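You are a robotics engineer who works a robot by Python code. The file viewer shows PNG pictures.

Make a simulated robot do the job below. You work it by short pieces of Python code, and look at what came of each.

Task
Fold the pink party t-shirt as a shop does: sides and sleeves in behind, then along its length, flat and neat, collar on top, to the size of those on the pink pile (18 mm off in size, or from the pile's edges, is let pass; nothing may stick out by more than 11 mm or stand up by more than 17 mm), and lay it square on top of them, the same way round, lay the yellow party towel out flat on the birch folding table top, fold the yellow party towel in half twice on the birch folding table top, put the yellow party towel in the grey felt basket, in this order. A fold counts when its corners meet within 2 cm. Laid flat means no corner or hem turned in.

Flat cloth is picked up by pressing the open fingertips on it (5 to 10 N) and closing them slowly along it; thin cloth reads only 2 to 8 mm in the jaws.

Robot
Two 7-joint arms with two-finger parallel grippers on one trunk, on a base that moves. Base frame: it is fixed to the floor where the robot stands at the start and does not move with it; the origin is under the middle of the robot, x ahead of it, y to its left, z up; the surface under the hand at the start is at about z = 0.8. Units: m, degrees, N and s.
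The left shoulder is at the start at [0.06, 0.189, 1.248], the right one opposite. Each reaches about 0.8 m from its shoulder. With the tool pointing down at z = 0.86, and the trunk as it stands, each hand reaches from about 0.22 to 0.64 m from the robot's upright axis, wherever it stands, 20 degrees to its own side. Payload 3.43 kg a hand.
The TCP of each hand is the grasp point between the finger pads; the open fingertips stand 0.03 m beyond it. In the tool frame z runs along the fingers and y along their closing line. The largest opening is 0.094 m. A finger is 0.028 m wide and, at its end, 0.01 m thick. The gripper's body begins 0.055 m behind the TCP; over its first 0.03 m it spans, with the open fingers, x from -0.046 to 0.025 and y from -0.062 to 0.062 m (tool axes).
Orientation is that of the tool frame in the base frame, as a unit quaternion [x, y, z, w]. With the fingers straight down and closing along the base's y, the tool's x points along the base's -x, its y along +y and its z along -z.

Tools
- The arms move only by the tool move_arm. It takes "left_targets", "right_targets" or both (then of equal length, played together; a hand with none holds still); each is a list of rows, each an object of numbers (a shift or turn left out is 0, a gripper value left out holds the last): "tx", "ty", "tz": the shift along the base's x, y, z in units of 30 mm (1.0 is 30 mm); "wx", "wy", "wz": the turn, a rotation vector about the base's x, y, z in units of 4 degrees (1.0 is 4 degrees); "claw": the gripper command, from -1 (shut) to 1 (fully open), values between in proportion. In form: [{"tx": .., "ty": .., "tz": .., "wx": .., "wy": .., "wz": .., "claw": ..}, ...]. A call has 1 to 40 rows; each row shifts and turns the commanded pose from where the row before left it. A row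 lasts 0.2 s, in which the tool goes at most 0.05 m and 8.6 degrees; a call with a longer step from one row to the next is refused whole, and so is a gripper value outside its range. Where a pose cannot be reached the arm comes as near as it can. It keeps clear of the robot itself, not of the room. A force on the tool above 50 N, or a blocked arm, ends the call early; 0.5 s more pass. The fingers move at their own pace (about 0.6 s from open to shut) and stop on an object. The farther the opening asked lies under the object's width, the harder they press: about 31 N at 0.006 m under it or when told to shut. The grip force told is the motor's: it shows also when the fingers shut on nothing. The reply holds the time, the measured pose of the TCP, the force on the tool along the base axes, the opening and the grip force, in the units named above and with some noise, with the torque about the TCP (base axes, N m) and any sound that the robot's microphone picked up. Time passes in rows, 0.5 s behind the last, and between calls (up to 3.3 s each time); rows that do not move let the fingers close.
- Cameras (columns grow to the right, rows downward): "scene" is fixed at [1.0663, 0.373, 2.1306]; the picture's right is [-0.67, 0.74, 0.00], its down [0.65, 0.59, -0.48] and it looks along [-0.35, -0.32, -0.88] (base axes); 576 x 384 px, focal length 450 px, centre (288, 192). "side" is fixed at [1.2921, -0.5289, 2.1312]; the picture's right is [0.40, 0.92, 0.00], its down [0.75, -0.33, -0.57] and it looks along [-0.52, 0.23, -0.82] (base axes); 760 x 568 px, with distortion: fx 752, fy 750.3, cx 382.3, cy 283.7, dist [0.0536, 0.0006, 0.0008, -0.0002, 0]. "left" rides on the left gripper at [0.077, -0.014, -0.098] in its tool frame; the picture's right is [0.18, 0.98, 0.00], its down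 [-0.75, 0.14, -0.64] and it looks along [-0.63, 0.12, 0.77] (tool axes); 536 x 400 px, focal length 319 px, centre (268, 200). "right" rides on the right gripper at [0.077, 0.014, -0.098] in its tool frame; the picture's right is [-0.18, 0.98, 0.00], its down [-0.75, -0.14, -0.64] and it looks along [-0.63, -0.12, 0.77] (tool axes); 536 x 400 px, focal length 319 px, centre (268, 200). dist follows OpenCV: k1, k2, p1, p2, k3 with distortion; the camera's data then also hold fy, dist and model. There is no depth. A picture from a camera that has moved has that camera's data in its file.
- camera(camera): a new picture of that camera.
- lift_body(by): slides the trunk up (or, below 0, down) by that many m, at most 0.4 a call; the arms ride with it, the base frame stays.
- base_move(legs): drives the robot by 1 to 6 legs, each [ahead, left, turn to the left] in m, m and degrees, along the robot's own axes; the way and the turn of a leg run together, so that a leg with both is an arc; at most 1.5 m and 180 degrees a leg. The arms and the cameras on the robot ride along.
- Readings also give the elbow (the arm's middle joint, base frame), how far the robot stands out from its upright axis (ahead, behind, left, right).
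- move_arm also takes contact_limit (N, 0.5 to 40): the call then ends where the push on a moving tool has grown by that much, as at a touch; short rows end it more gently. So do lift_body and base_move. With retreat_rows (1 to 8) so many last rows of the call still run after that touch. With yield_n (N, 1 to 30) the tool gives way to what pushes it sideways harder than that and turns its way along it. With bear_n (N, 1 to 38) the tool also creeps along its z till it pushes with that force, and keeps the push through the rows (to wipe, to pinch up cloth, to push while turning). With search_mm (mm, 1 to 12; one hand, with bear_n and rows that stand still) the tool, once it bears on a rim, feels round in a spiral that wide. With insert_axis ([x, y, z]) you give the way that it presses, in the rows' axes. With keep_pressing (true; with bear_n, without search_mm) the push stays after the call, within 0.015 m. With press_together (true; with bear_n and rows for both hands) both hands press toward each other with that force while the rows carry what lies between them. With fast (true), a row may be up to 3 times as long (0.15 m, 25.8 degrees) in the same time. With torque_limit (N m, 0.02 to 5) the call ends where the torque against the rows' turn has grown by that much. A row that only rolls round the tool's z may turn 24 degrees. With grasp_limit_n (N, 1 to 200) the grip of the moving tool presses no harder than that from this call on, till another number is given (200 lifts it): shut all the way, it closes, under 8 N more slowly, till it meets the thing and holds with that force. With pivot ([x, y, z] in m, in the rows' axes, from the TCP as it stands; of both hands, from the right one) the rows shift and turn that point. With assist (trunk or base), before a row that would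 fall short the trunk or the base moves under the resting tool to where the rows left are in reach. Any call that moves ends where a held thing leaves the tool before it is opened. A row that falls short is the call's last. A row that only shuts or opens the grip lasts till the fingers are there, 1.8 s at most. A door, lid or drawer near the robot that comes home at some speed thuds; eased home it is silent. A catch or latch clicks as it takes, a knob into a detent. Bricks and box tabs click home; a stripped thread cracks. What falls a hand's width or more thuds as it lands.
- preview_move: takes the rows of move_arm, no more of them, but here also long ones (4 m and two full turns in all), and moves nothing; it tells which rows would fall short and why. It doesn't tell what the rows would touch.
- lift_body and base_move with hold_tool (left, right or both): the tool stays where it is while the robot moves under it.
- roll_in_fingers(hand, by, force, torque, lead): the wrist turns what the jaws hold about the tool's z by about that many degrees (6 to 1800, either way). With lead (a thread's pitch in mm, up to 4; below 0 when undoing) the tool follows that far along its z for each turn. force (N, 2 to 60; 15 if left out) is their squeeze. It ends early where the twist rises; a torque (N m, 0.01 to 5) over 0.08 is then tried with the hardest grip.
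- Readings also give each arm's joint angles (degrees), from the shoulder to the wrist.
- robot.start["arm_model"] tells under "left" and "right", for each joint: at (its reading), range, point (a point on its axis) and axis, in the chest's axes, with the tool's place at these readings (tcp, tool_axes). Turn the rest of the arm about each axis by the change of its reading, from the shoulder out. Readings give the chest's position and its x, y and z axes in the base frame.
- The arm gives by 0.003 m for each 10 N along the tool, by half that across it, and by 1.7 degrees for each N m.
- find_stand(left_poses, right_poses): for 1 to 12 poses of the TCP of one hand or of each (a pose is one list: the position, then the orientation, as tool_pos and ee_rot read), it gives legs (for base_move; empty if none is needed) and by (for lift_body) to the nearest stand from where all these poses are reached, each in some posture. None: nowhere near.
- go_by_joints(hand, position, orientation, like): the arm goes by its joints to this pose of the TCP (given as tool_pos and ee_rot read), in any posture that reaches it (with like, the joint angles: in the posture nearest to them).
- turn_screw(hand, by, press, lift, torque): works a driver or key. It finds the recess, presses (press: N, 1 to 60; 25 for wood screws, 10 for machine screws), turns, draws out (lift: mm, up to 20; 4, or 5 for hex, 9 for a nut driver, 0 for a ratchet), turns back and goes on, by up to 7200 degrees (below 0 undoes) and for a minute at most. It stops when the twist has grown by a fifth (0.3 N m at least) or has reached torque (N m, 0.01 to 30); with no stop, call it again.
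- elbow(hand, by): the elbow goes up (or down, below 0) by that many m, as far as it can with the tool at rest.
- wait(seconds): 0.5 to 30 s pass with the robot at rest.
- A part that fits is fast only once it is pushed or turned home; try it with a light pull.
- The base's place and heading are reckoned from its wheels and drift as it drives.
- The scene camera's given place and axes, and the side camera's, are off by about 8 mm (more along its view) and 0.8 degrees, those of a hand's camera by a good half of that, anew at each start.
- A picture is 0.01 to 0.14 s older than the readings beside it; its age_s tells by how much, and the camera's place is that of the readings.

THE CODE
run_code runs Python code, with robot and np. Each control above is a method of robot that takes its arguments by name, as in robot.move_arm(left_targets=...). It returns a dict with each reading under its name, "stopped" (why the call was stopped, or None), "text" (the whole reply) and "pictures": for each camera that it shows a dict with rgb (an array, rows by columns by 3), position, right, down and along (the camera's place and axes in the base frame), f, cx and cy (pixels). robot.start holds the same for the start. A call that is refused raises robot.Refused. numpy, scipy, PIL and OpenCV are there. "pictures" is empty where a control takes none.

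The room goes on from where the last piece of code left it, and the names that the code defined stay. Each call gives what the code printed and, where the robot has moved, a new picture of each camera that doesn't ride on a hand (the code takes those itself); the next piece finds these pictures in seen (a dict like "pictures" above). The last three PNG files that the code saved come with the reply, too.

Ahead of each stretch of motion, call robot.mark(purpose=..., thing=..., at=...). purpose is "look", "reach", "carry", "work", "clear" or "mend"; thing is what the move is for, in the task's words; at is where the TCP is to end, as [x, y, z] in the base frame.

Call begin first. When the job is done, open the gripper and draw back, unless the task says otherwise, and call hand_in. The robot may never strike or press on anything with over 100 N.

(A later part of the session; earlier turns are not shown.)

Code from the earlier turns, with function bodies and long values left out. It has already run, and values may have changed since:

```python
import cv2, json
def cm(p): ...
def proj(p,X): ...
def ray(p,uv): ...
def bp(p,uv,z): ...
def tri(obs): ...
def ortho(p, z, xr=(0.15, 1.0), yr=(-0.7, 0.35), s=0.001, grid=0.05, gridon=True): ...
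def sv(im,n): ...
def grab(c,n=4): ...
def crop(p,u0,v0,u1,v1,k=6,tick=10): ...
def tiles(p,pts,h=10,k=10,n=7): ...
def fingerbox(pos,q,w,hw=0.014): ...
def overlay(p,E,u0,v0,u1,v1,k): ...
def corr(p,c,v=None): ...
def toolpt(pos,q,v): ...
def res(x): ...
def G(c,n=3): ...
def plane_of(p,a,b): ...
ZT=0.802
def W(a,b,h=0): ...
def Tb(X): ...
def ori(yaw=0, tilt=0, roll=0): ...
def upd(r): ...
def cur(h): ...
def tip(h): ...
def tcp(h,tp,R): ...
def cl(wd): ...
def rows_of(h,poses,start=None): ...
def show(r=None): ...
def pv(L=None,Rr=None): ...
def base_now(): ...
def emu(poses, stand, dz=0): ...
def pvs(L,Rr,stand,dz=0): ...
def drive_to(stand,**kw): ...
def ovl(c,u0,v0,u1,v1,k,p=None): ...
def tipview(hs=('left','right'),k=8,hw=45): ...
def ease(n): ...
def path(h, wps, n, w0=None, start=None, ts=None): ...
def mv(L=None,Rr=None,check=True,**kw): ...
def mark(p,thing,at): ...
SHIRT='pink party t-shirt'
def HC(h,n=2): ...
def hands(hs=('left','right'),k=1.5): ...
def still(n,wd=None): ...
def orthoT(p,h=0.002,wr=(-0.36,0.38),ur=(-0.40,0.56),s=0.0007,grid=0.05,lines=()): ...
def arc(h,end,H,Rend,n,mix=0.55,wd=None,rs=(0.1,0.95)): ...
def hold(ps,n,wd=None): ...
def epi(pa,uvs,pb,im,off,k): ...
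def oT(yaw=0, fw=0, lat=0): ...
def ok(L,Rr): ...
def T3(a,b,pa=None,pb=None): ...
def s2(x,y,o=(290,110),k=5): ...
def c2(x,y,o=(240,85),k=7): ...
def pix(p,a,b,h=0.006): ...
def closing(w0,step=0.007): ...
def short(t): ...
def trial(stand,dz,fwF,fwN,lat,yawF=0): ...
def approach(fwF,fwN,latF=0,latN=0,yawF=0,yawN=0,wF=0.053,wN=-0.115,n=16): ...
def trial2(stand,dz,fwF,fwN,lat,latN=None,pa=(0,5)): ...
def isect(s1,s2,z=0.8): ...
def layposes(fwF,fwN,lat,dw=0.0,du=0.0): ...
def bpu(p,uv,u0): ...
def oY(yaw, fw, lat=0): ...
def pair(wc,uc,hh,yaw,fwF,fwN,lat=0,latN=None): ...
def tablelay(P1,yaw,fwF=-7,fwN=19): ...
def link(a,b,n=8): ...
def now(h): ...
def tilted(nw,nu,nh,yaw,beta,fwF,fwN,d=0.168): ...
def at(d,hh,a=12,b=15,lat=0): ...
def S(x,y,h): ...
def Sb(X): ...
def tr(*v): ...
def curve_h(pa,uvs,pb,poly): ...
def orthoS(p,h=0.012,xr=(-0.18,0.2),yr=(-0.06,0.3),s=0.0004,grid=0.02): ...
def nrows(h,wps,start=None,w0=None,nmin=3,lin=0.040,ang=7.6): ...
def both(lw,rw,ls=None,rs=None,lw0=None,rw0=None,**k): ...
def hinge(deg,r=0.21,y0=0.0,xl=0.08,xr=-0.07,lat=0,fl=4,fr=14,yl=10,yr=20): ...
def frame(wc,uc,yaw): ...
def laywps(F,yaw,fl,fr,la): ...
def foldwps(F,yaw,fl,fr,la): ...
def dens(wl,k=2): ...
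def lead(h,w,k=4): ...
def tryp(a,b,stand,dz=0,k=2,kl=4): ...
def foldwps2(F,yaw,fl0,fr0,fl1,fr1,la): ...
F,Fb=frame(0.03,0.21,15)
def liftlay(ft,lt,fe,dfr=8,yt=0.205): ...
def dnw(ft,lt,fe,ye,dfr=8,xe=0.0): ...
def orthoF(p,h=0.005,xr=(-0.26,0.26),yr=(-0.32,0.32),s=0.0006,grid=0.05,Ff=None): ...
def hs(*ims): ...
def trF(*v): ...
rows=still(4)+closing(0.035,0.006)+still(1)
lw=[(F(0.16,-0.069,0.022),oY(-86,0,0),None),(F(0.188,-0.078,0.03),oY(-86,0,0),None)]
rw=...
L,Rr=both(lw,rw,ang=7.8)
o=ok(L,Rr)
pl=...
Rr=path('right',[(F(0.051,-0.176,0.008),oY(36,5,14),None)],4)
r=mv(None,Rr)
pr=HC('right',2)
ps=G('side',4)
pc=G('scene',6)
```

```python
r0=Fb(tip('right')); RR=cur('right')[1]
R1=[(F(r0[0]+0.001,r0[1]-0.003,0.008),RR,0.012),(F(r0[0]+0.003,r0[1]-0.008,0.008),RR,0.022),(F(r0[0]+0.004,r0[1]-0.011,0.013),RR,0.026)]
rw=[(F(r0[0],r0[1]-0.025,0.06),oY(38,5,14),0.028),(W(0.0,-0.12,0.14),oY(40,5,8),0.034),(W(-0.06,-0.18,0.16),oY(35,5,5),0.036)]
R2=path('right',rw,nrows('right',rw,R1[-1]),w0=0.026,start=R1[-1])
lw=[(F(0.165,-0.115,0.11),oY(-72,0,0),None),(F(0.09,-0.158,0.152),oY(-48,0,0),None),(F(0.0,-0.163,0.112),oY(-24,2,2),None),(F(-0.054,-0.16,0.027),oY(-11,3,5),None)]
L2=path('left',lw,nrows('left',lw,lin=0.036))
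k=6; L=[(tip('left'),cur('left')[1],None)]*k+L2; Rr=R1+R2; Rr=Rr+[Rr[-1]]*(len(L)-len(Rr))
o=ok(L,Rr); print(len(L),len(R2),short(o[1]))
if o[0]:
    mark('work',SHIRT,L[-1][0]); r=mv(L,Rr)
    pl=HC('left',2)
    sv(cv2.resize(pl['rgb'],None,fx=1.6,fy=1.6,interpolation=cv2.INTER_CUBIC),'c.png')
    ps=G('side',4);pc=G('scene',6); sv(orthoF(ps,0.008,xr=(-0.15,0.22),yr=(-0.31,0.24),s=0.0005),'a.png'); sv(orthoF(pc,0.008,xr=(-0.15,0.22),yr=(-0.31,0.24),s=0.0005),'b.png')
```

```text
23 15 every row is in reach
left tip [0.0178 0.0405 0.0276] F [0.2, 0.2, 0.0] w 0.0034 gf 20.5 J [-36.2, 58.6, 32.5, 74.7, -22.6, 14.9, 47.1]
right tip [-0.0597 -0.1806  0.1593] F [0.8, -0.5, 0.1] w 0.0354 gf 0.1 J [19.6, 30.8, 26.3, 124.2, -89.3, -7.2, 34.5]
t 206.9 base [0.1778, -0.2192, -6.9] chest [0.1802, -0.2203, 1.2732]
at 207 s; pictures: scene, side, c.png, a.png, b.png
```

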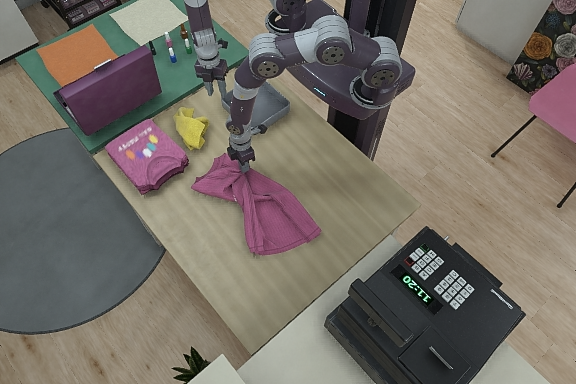

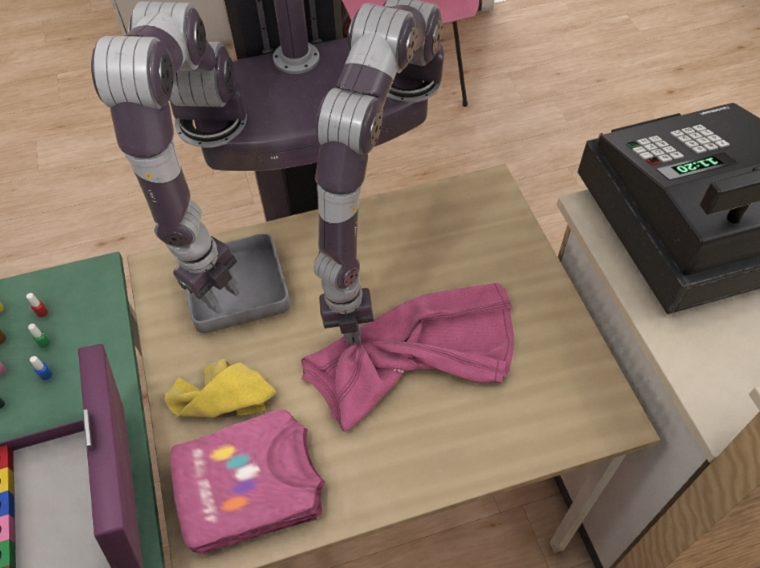

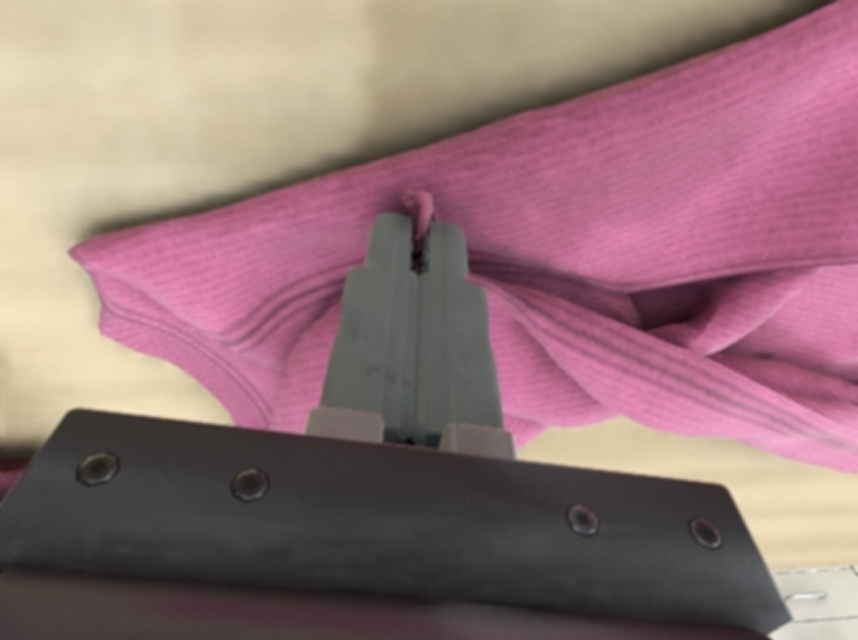

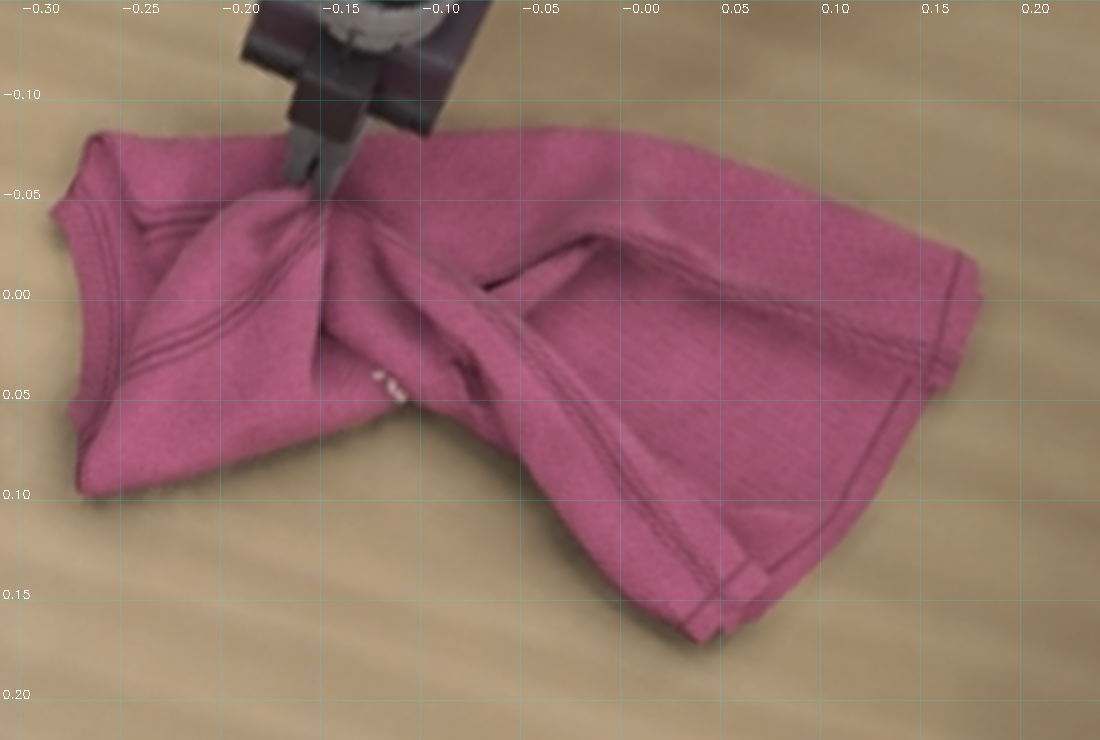

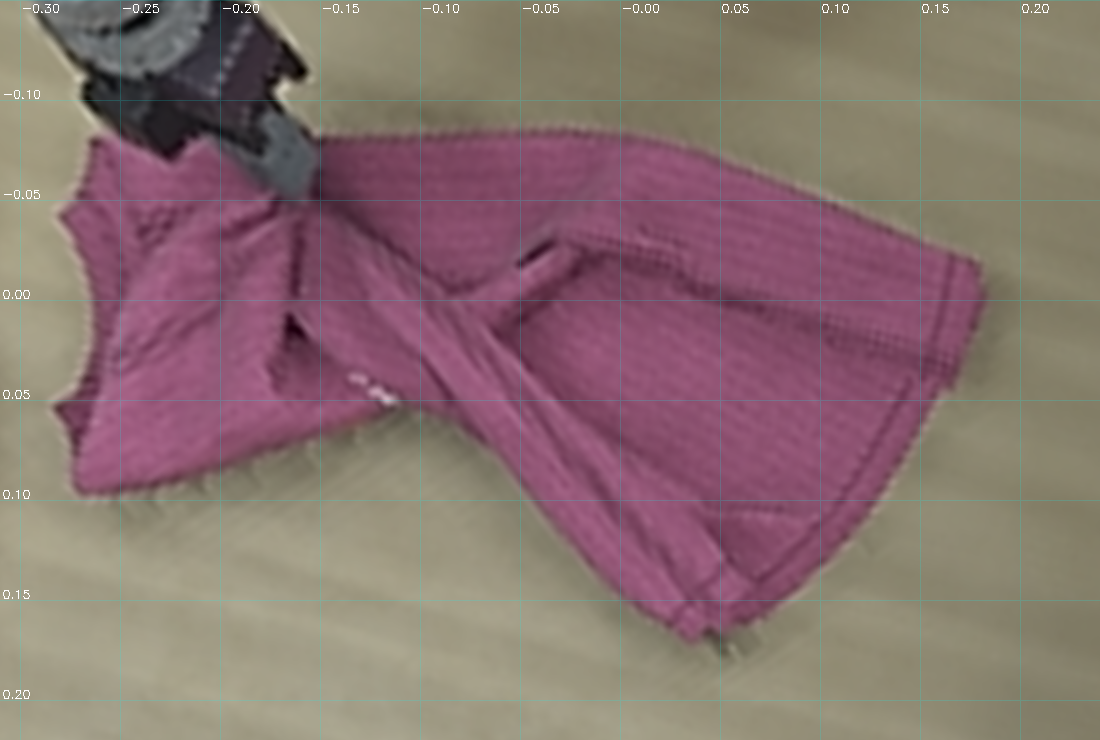

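```python
l0=Fb(tip('left')); RL=cur('left')[1]
L1=[(F(l0[0],l0[1],0.02),RL,None),(F(l0[0],l0[1],0.018),RL,0.014),(F(l0[0],l0[1],0.019),RL,0.026)]
lw=[(F(l0[0]+0.002,l0[1],0.07),oY(-12,3,3),0.03),(F(0.06,-0.03,0.10),oY(-26,2,0),0.038),(F(0.156,0.059,0.04),oY(-36,0,-4),0.04)]
rw=[(W(0.06,-0.11,0.13),oY(30,5,3),0.02),(F(0.075,-0.25,0.05),oY(25,6,0),0.0)]
L2=path('left',lw,nrows('left',lw,L1[-1],lin=0.034),w0=0.026,start=L1[-1]); L=L1+L2
R2=path('right',rw,nrows('right',rw)); Rr=[(tip('right'),cur('right')[1],None)]*(len(L)-len(R2))+R2
o=ok(L,Rr); print(len(L),len(R2),short(o[1]))
if o[0]:
    mark('mend',SHIRT,L[-1][0]); r=mv(L,Rr)
    pl=HC('left',2); pr=HC('right',2)
    sv(np.vstack([cv2.resize(pl['rgb'],None,fx=1.6,fy=1.6,interpolation=cv2.INTER_CUBIC),cv2.resize(pr['rgb'],None,fx=1.6,fy=1.6,interpolation=cv2.INTER_CUBIC)]),'c.png')
    ps=G('side',4);pc=G('scene',6); sv(orthoF(ps,0.008,xr=(-0.15,0.22),yr=(-0.31,0.24),s=0.0005),'a.png'); sv(orthoF(pc,0.008,xr=(-0.15,0.22),yr=(-0.31,0.24),s=0.0005),'b.png')
```

```text
23 11 right hand would fall short: row 20, 21, 22, 23 (row 20: joint 5 at its end (1 is at the shoulder); short by 0.016 m and 1.0 degrees; another posture of the arm reaches the last pose)
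at 207 s; pictures: scene, side
```

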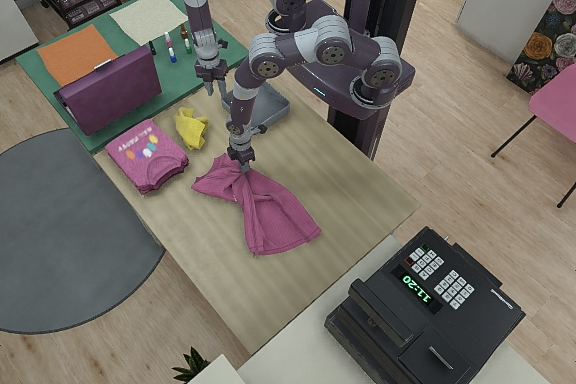

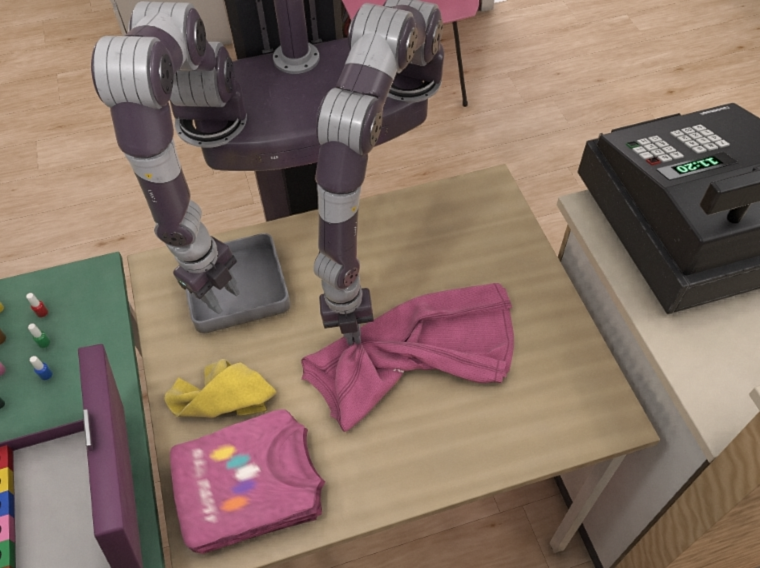

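```python
for y1,f1,a1,y2,f2,a2 in [(30,-8,0,25,0,0),(30,-12,-8,25,-3,-3),(30,-12,8,25,0,5),(30,15,0,25,18,0),(30,20,0,25,25,0),(30,0,-15,25,5,-10)]:
    rw=[(W(0.04,-0.13,0.14),oY(y1,f1,a1),0.02),(F(0.075,-0.25,0.05),oY(y2,f2,a2),0.0)]
    R2=path('right',rw,nrows('right',rw)); Rr=[(tip('right'),cur('right')[1],None)]*(len(L)-len(R2))+R2
    ex=[(F(0.075,-0.25,0.004),R2[-1][1],None)]
    o=ok(L+[L[-1]],Rr+ex); print(f1,a1,f2,a2,len(R2),short(o[1])[:200])
    if o[0]: break
if o[0]:
    mark('mend',SHIRT,L[-1][0]); r=mv(L,Rr)
    pl=HC('left',2); pr=HC('right',2)
    sv(np.vstack([cv2.resize(pl['rgb'],None,fx=1.6,fy=1.6,interpolation=cv2.INTER_CUBIC),cv2.resize(pr['rgb'],None,fx=1.6,fy=1.6,interpolation=cv2.INTER_CUBIC)]),'c.png')
    ps=G('side',4);pc=G('scene',6); sv(orthoF(ps,0.008,xr=(-0.15,0.22),yr=(-0.31,0.24),s=0.0005),'a.png'); sv(orthoF(pc,0.008,xr=(-0.15,0.22),yr=(-0.31,0.24),s=0.0005),'b.png')
```

```text
-8 0 0 0 11 right hand would fall short: row 15, 16, 17 (row 15: joint 5 at its end (1 is at the shoulder); short by 0.007 m and 1.0 degrees; another posture of the arm reaches the last pose)
-12 -8 -3 -3 11 right hand would fall short: row 15, 16, 17 (row 15: the arm can't take that pose from this posture; short by 0.025 m and 5.0 degrees; another posture of the arm reaches the last pose)
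-12 8 0 5 11 right hand would fall short: row 16, 17 (row 16: joint 5 at its end (1 is at the shoulder); short by 0.035 m and 6.0 degrees; another posture of the arm reaches the last pose)
15 0 18 0 11 every row is in reach
left tip [0.167  0.3077 0.038 ] F [-0.4, 0.1, 0.6] w 0.0379 gf 0.2 J [7.6, 75.5, 13.3, 57.3, 5.1, 36.4, -47.3]
right tip [ 0.1669 -0.0117  0.0505] F [0.8, -0.7, 0.3] w 0.0 gf 24.3 J [-10.9, 67.7, 12.1, 84.1, -67.3, -4.5, 53.6]
t 212.6 base [0.1778, -0.2192, -6.9] chest [0.1819, -0.2182, 1.2731]
at 213 s; pictures: scene, side, c.png, a.png, b.png
```

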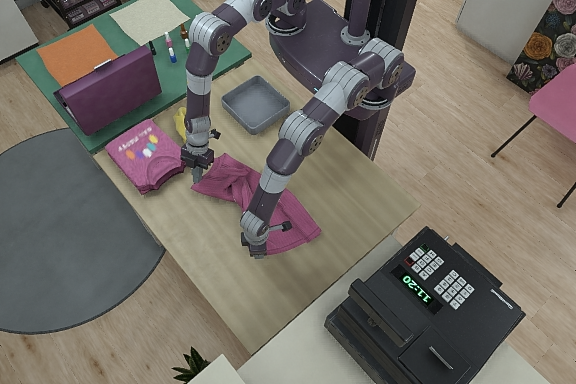

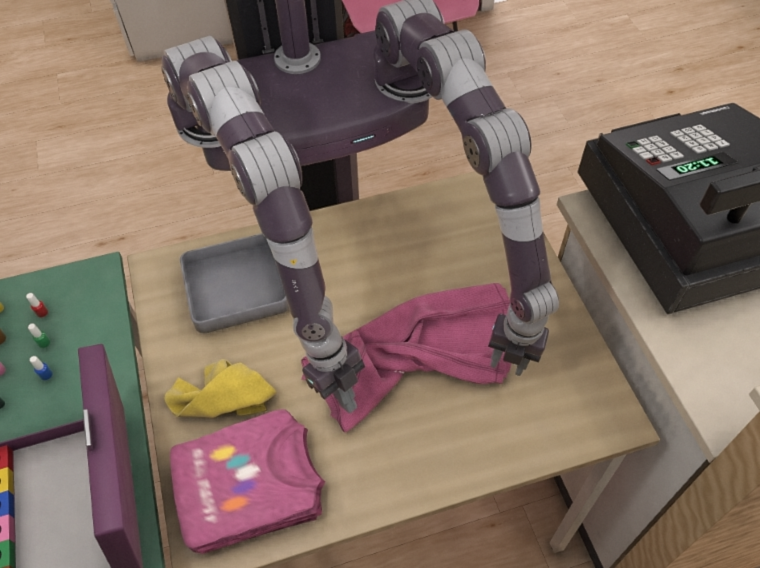

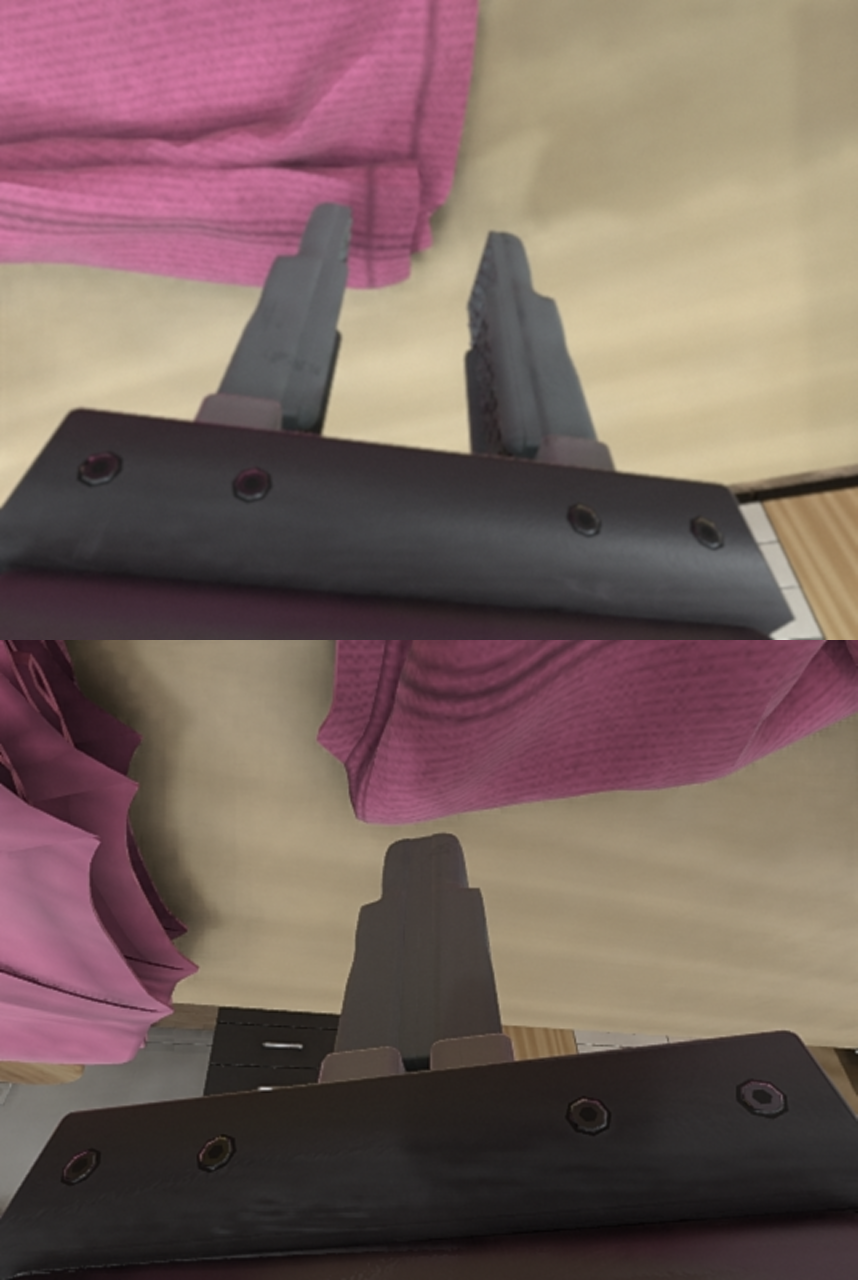

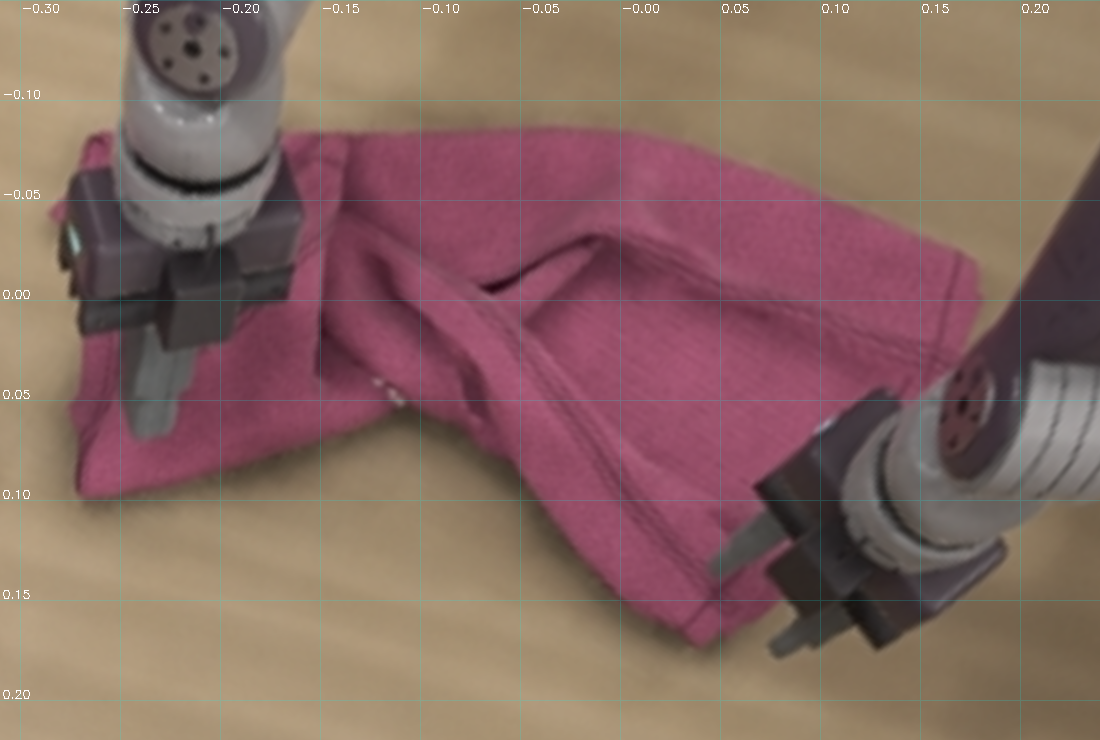

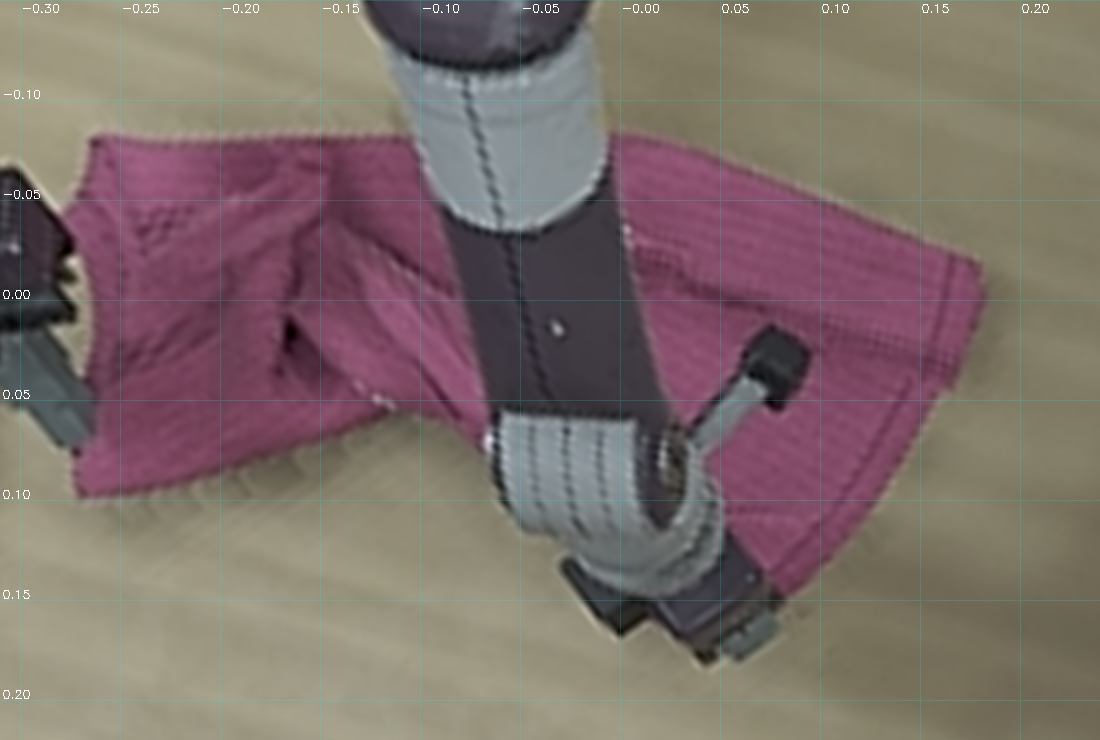

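```python
for uv,h in [((261,103),0.008),((261,155),0.008),((256,176),0.008),((278,128),0.003),((269,153),0.003),((292,70),0.003)]: print(uv,np.round(Fb(bp(pl,uv,ZT+h)[0]),3))
print(Fb(tip('left')))
A=Fb(bp(pl,(261,135),ZT+0.008)[0]); n_=np.array([np.cos(np.radians(39)),np.sin(np.radians(39))]); c=A[:2]+0.003*n_; print(A,c)
L,Rr=both([(F(c[0],c[1],0.011),oY(-36,0,-4),0.04)],[(F(0.08,-0.251,0.008),cur('right')[1],None)],lin=0.02)
mark('mend',SHIRT,L[-1][0]); r=mv(L,Rr)
rows=still(4)+closing(0.04,0.006)+still(1)
r=upd(robot.move_arm(left_targets=rows,right_targets=still(len(rows)),bear_n=6)); show(r); print(r['stopped'])
pl=HC('left',3); sv(crop(pl,120,30,420,230,3),'a.png')
print(Fb(tip('left')),Fb(tip('right')))
```

```text
(261, 103) [0.145 0.07  0.008]
(261, 155) [0.169 0.049 0.008]
(256, 176) [0.178 0.037 0.008]
(278, 128) [0.163 0.066 0.003]
(269, 153) [0.172 0.052 0.003]
(292, 70) [0.143 0.091 0.003]
[0.15760269 0.05888459 0.03797264]
[0.15878139 0.05781229 0.008     ] [0.16111282 0.05970025]
left tip [0.1704 0.3101 0.0118] F [0.0, 0.3, 0.6] w 0.041 gf 0.0 J [7.8, 81.8, 11.5, 51.7, 5.0, 37.6, -47.8]
right tip [ 0.1723 -0.0117  0.0075] F [0.7, -0.6, 0.3] w 0.0 gf 25.1 J [-10.7, 76.7, 9.9, 77.4, -67.6, -4.6, 53.7]
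t 213.7 base [0.1778, -0.2192, -6.9] chest [0.182, -0.2182, 1.2731]
left tip [0.1702 0.31   0.0064] F [-0.9, -0.3, 6.2] w 0.0031 gf 31.4 J [7.9, 83.4, 11.1, 50.3, 5.0, 38.0, -47.9]
right tip [ 0.1742 -0.0109  0.0023] F [-0.3, -1.2, 5.2] w 0.0 gf 23.8 J [-10.9, 79.6, 6.3, 77.8, -69.3, -4.4, 55.5]
t 221.4 base [0.1778, -0.2192, -6.9] chest [0.1804, -0.2185, 1.2731]
None
[0.16132438 0.06030272 0.00637658] [ 0.08209459 -0.25071982  0.00231199]
at 221 s; pictures: scene, side, a.png
```

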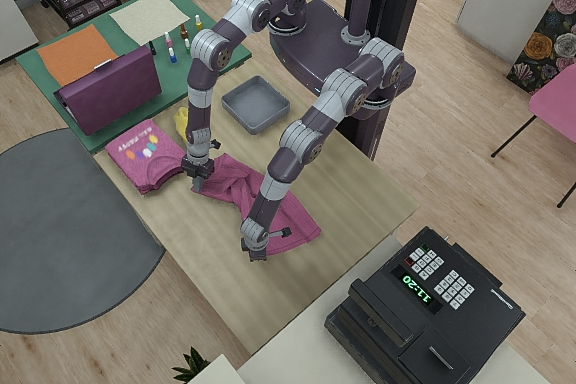

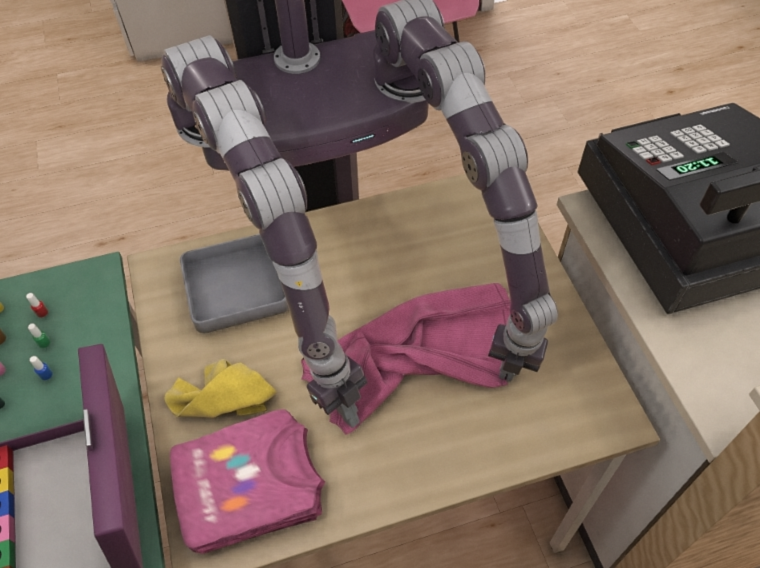

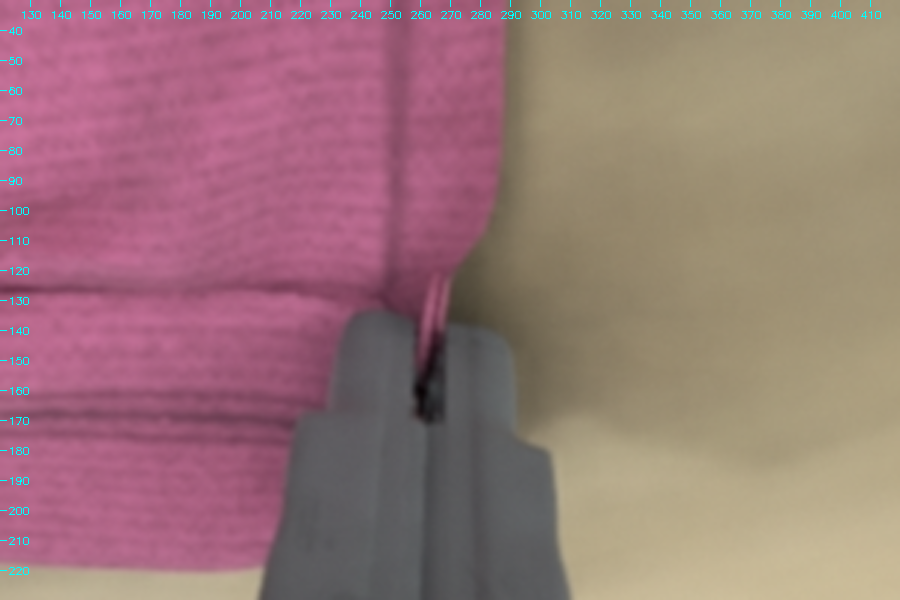

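```python
lw=[(F(0.165,0.095,0.022),oY(-24,0,-6),None),(F(0.145,0.138,0.022),oY(-5,0,-8),None),(F(0.12,0.166,0.015),oY(11,0,-8),None)]
L=path('left',lw,nrows('left',lw,lin=0.025))
mark('mend',SHIRT,L[-1][0]); r=mv(L,None)
def look(xr=(-0.15,0.2),yr=(-0.31,0.25),h=0.008):
    global ps,pc
    ps=G('side',4);pc=G('scene',6); sv(orthoF(ps,h,xr=xr,yr=yr,s=0.0005),'a.png'); sv(orthoF(pc,h,xr=xr,yr=yr,s=0.0005),'b.png')
look()
```

```text
left tip [0.1023 0.4011 0.0125] F [0.3, -0.2, 0.6] w 0.0029 gf 30.6 J [23.3, 71.5, 20.3, 65.2, 18.2, 25.8, -28.6]
right tip [ 0.1743 -0.0106  0.0023] F [0.0, -1.6, 5.3] w 0.0 gf 24.4 J [-10.9, 79.6, 6.3, 77.8, -69.2, -4.4, 55.4]
t 223.6 base [0.1778, -0.2192, -6.9] chest [0.1809, -0.2174, 1.2729]
at 224 s; pictures: scene, side, a.png, b.png
```

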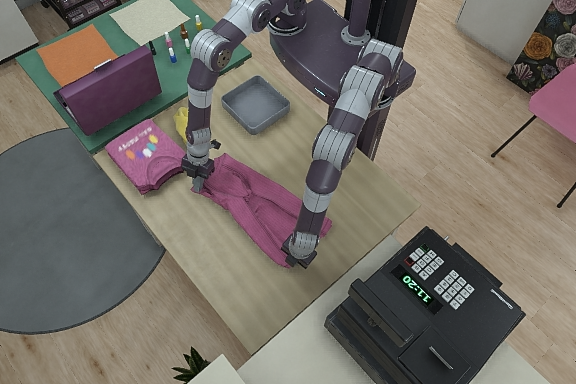

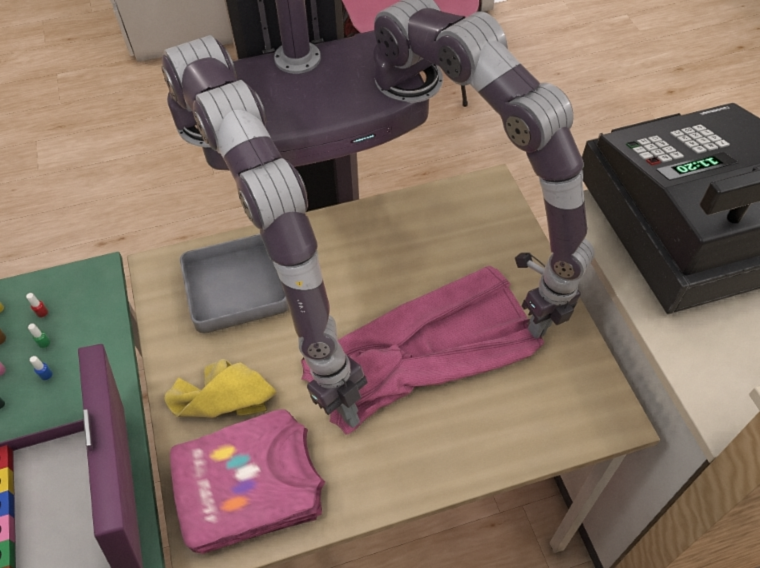

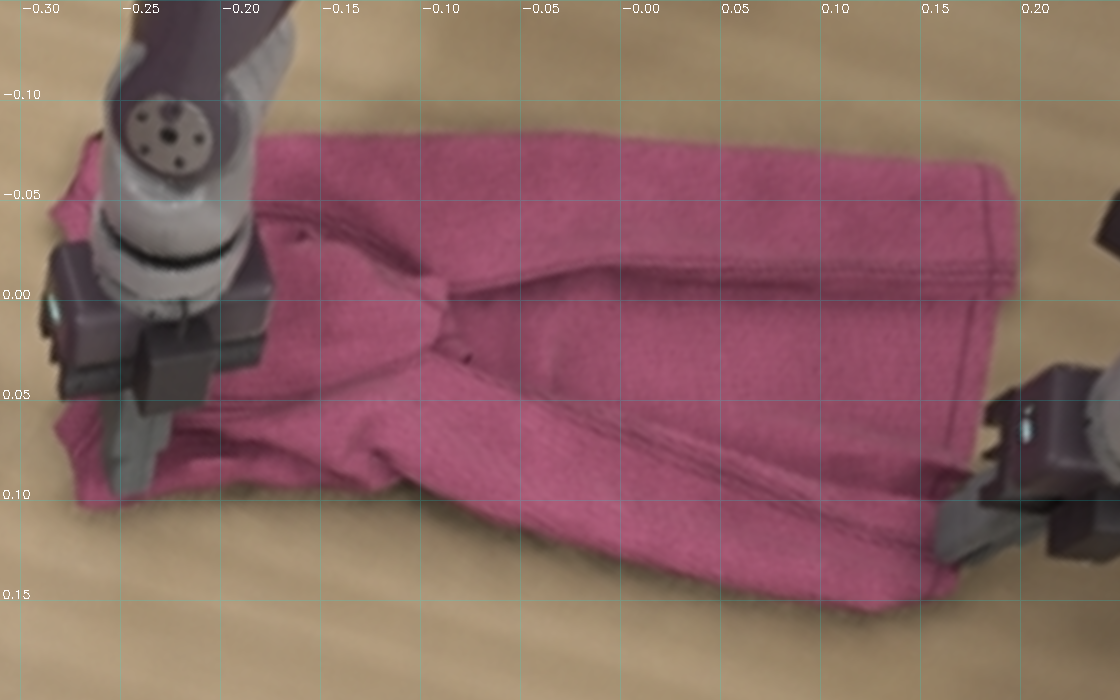

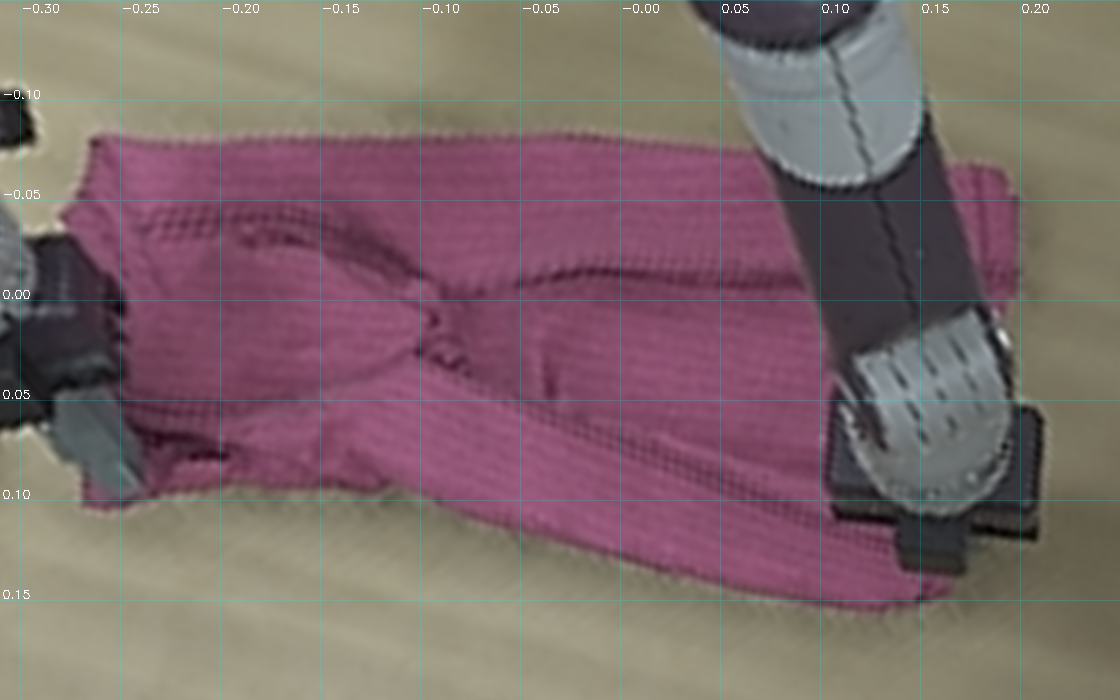

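```python
L=path('left',[(F(0.104,0.181,0.011),oY(13,0,-12),None)],5)
mark('mend',SHIRT,L[-1][0]); r=mv(L,None); look()
pl=HC('left',2); pr=HC('right',2)
sv(np.vstack([cv2.resize(pl['rgb'],None,fx=1.6,fy=1.6,interpolation=cv2.INTER_CUBIC),cv2.resize(pr['rgb'],None,fx=1.6,fy=1.6,interpolation=cv2.INTER_CUBIC)]),'c.png')
```

```text
left tip [0.0835 0.4118 0.0111] F [0.2, -0.6, 0.4] w 0.0029 gf 31.2 J [27.7, 70.1, 22.9, 65.6, 26.2, 27.0, -38.6]
right tip [ 0.1743 -0.0105  0.0023] F [0.2, -1.3, 4.9] w 0.0 gf 24.2 J [-10.9, 79.6, 6.3, 77.8, -69.2, -4.4, 55.5]
t 224.9 base [0.1778, -0.2192, -6.9] chest [0.1808, -0.2174, 1.2729]
at 225 s; pictures: scene, side, a.png, b.png, c.png
```

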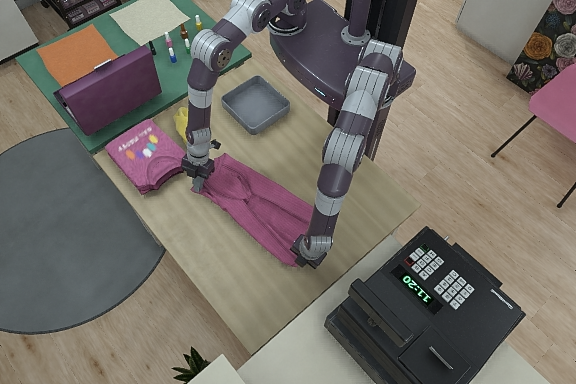

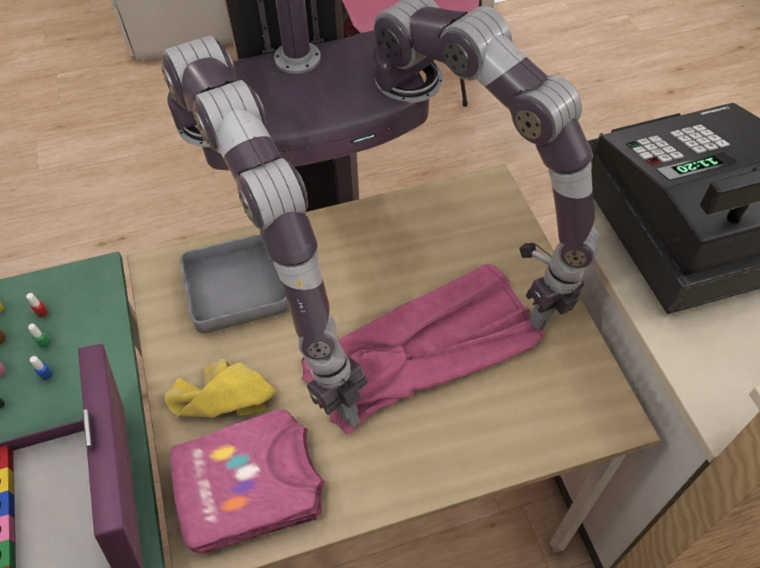

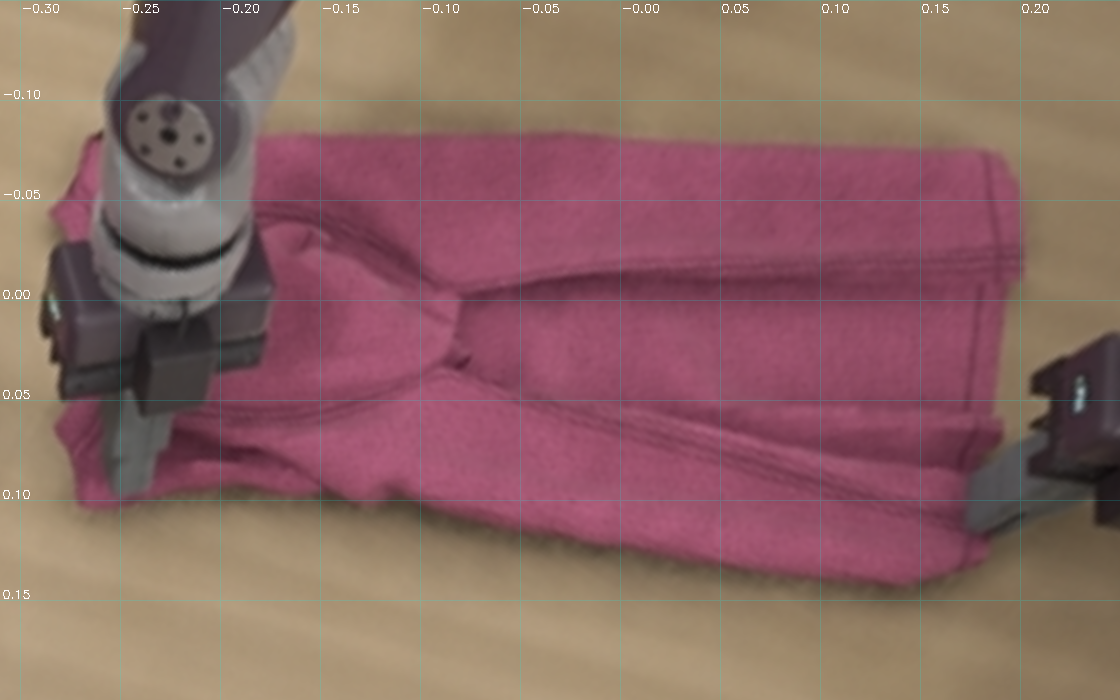

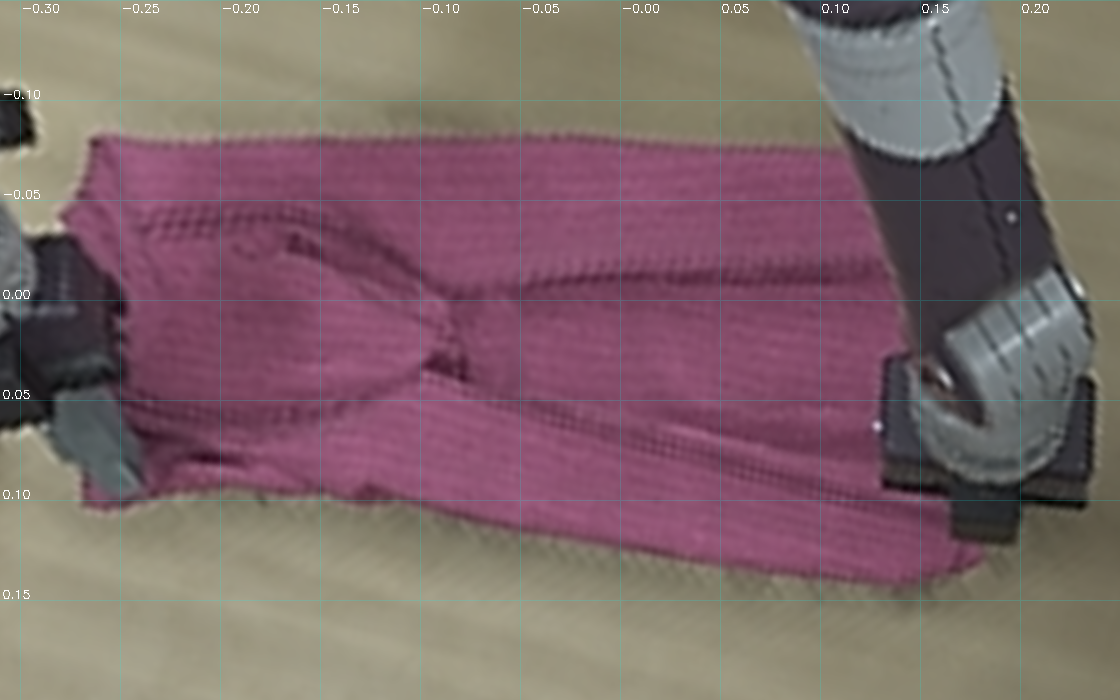

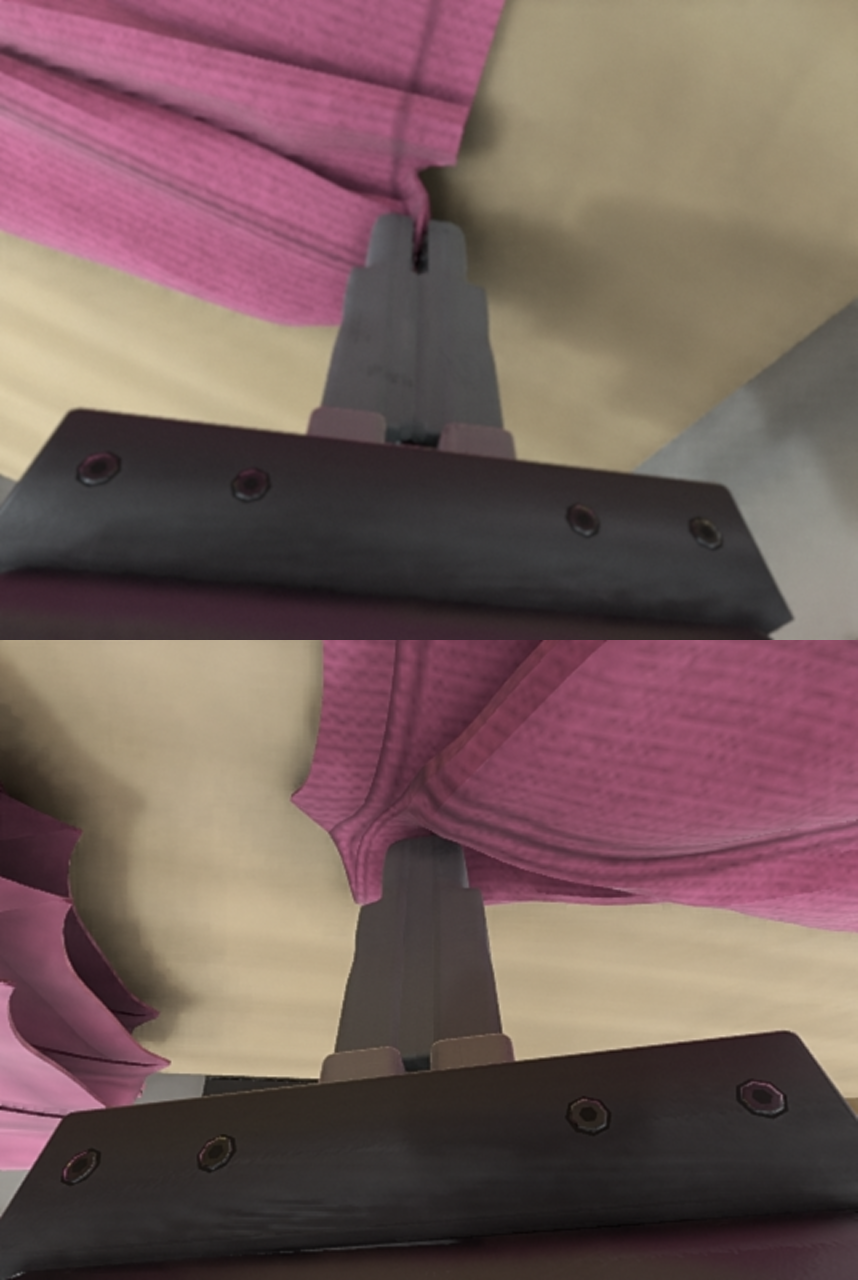

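```python
RL=cur('left')[1]
L1=[(F(0.11,0.181,0.009),RL,None),(F(0.116,0.18,0.009),RL,None),(F(0.116,0.183,0.009),RL,0.012),(F(0.116,0.188,0.009),RL,0.022),(F(0.116,0.191,0.014),RL,0.026)]
lw=[(F(0.116,0.192,0.05),oY(0,0,-9),0.028),(F(0.108,0.172,0.06),oY(-50,0,-3),0.03),(F(0.10,0.158,0.04),oY(-88,0,-5),0.03)]
L2=path('left',lw,nrows('left',lw,L1[-1],ang=8.2),w0=0.026,start=L1[-1]); L=L1+L2
rw=[(F(0.075,-0.255,0.05),oY(25,17,0),None),(F(-0.02,-0.25,0.11),oY(25,12,0),0.02),(F(-0.11,-0.21,0.12),oY(25,8,0),0.034)]
R2=path('right',rw,len(L)-5); Rr=[(tip('right'),cur('right')[1],None)]*5+R2
o=ok(L,Rr); print(len(L),short(o[1]))
if o[0]:
    mark('mend',SHIRT,L[-1][0]); r=mv(L,Rr); look()
    pl=HC('left',3); pr=HC('right',2)
    sv(np.vstack([cv2.resize(pl['rgb'],None,fx=1.6,fy=1.6,interpolation=cv2.INTER_CUBIC),cv2.resize(pr['rgb'],None,fx=1.6,fy=1.6,interpolation=cv2.INTER_CUBIC)]),'c.png')
```

```text
25 every row is in reach
left tip [0.0867 0.3884 0.04  ] F [-0.5, 0.2, 1.0] w 0.029 gf 0.0 J [17.7, 63.8, 24.4, 68.8, -2.2, 27.4, -103.4]
right tip [-0.0224 -0.0215  0.1179] F [1.2, -0.5, -0.1] w 0.034 gf 0.0 J [-18.2, 14.9, 66.0, 91.7, -51.4, -1.2, 44.6]
t 230.6 base [0.1778, -0.2192, -6.9] chest [0.181, -0.2176, 1.2729]
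at 231 s; pictures: scene, side, a.png, b.png, c.png
```

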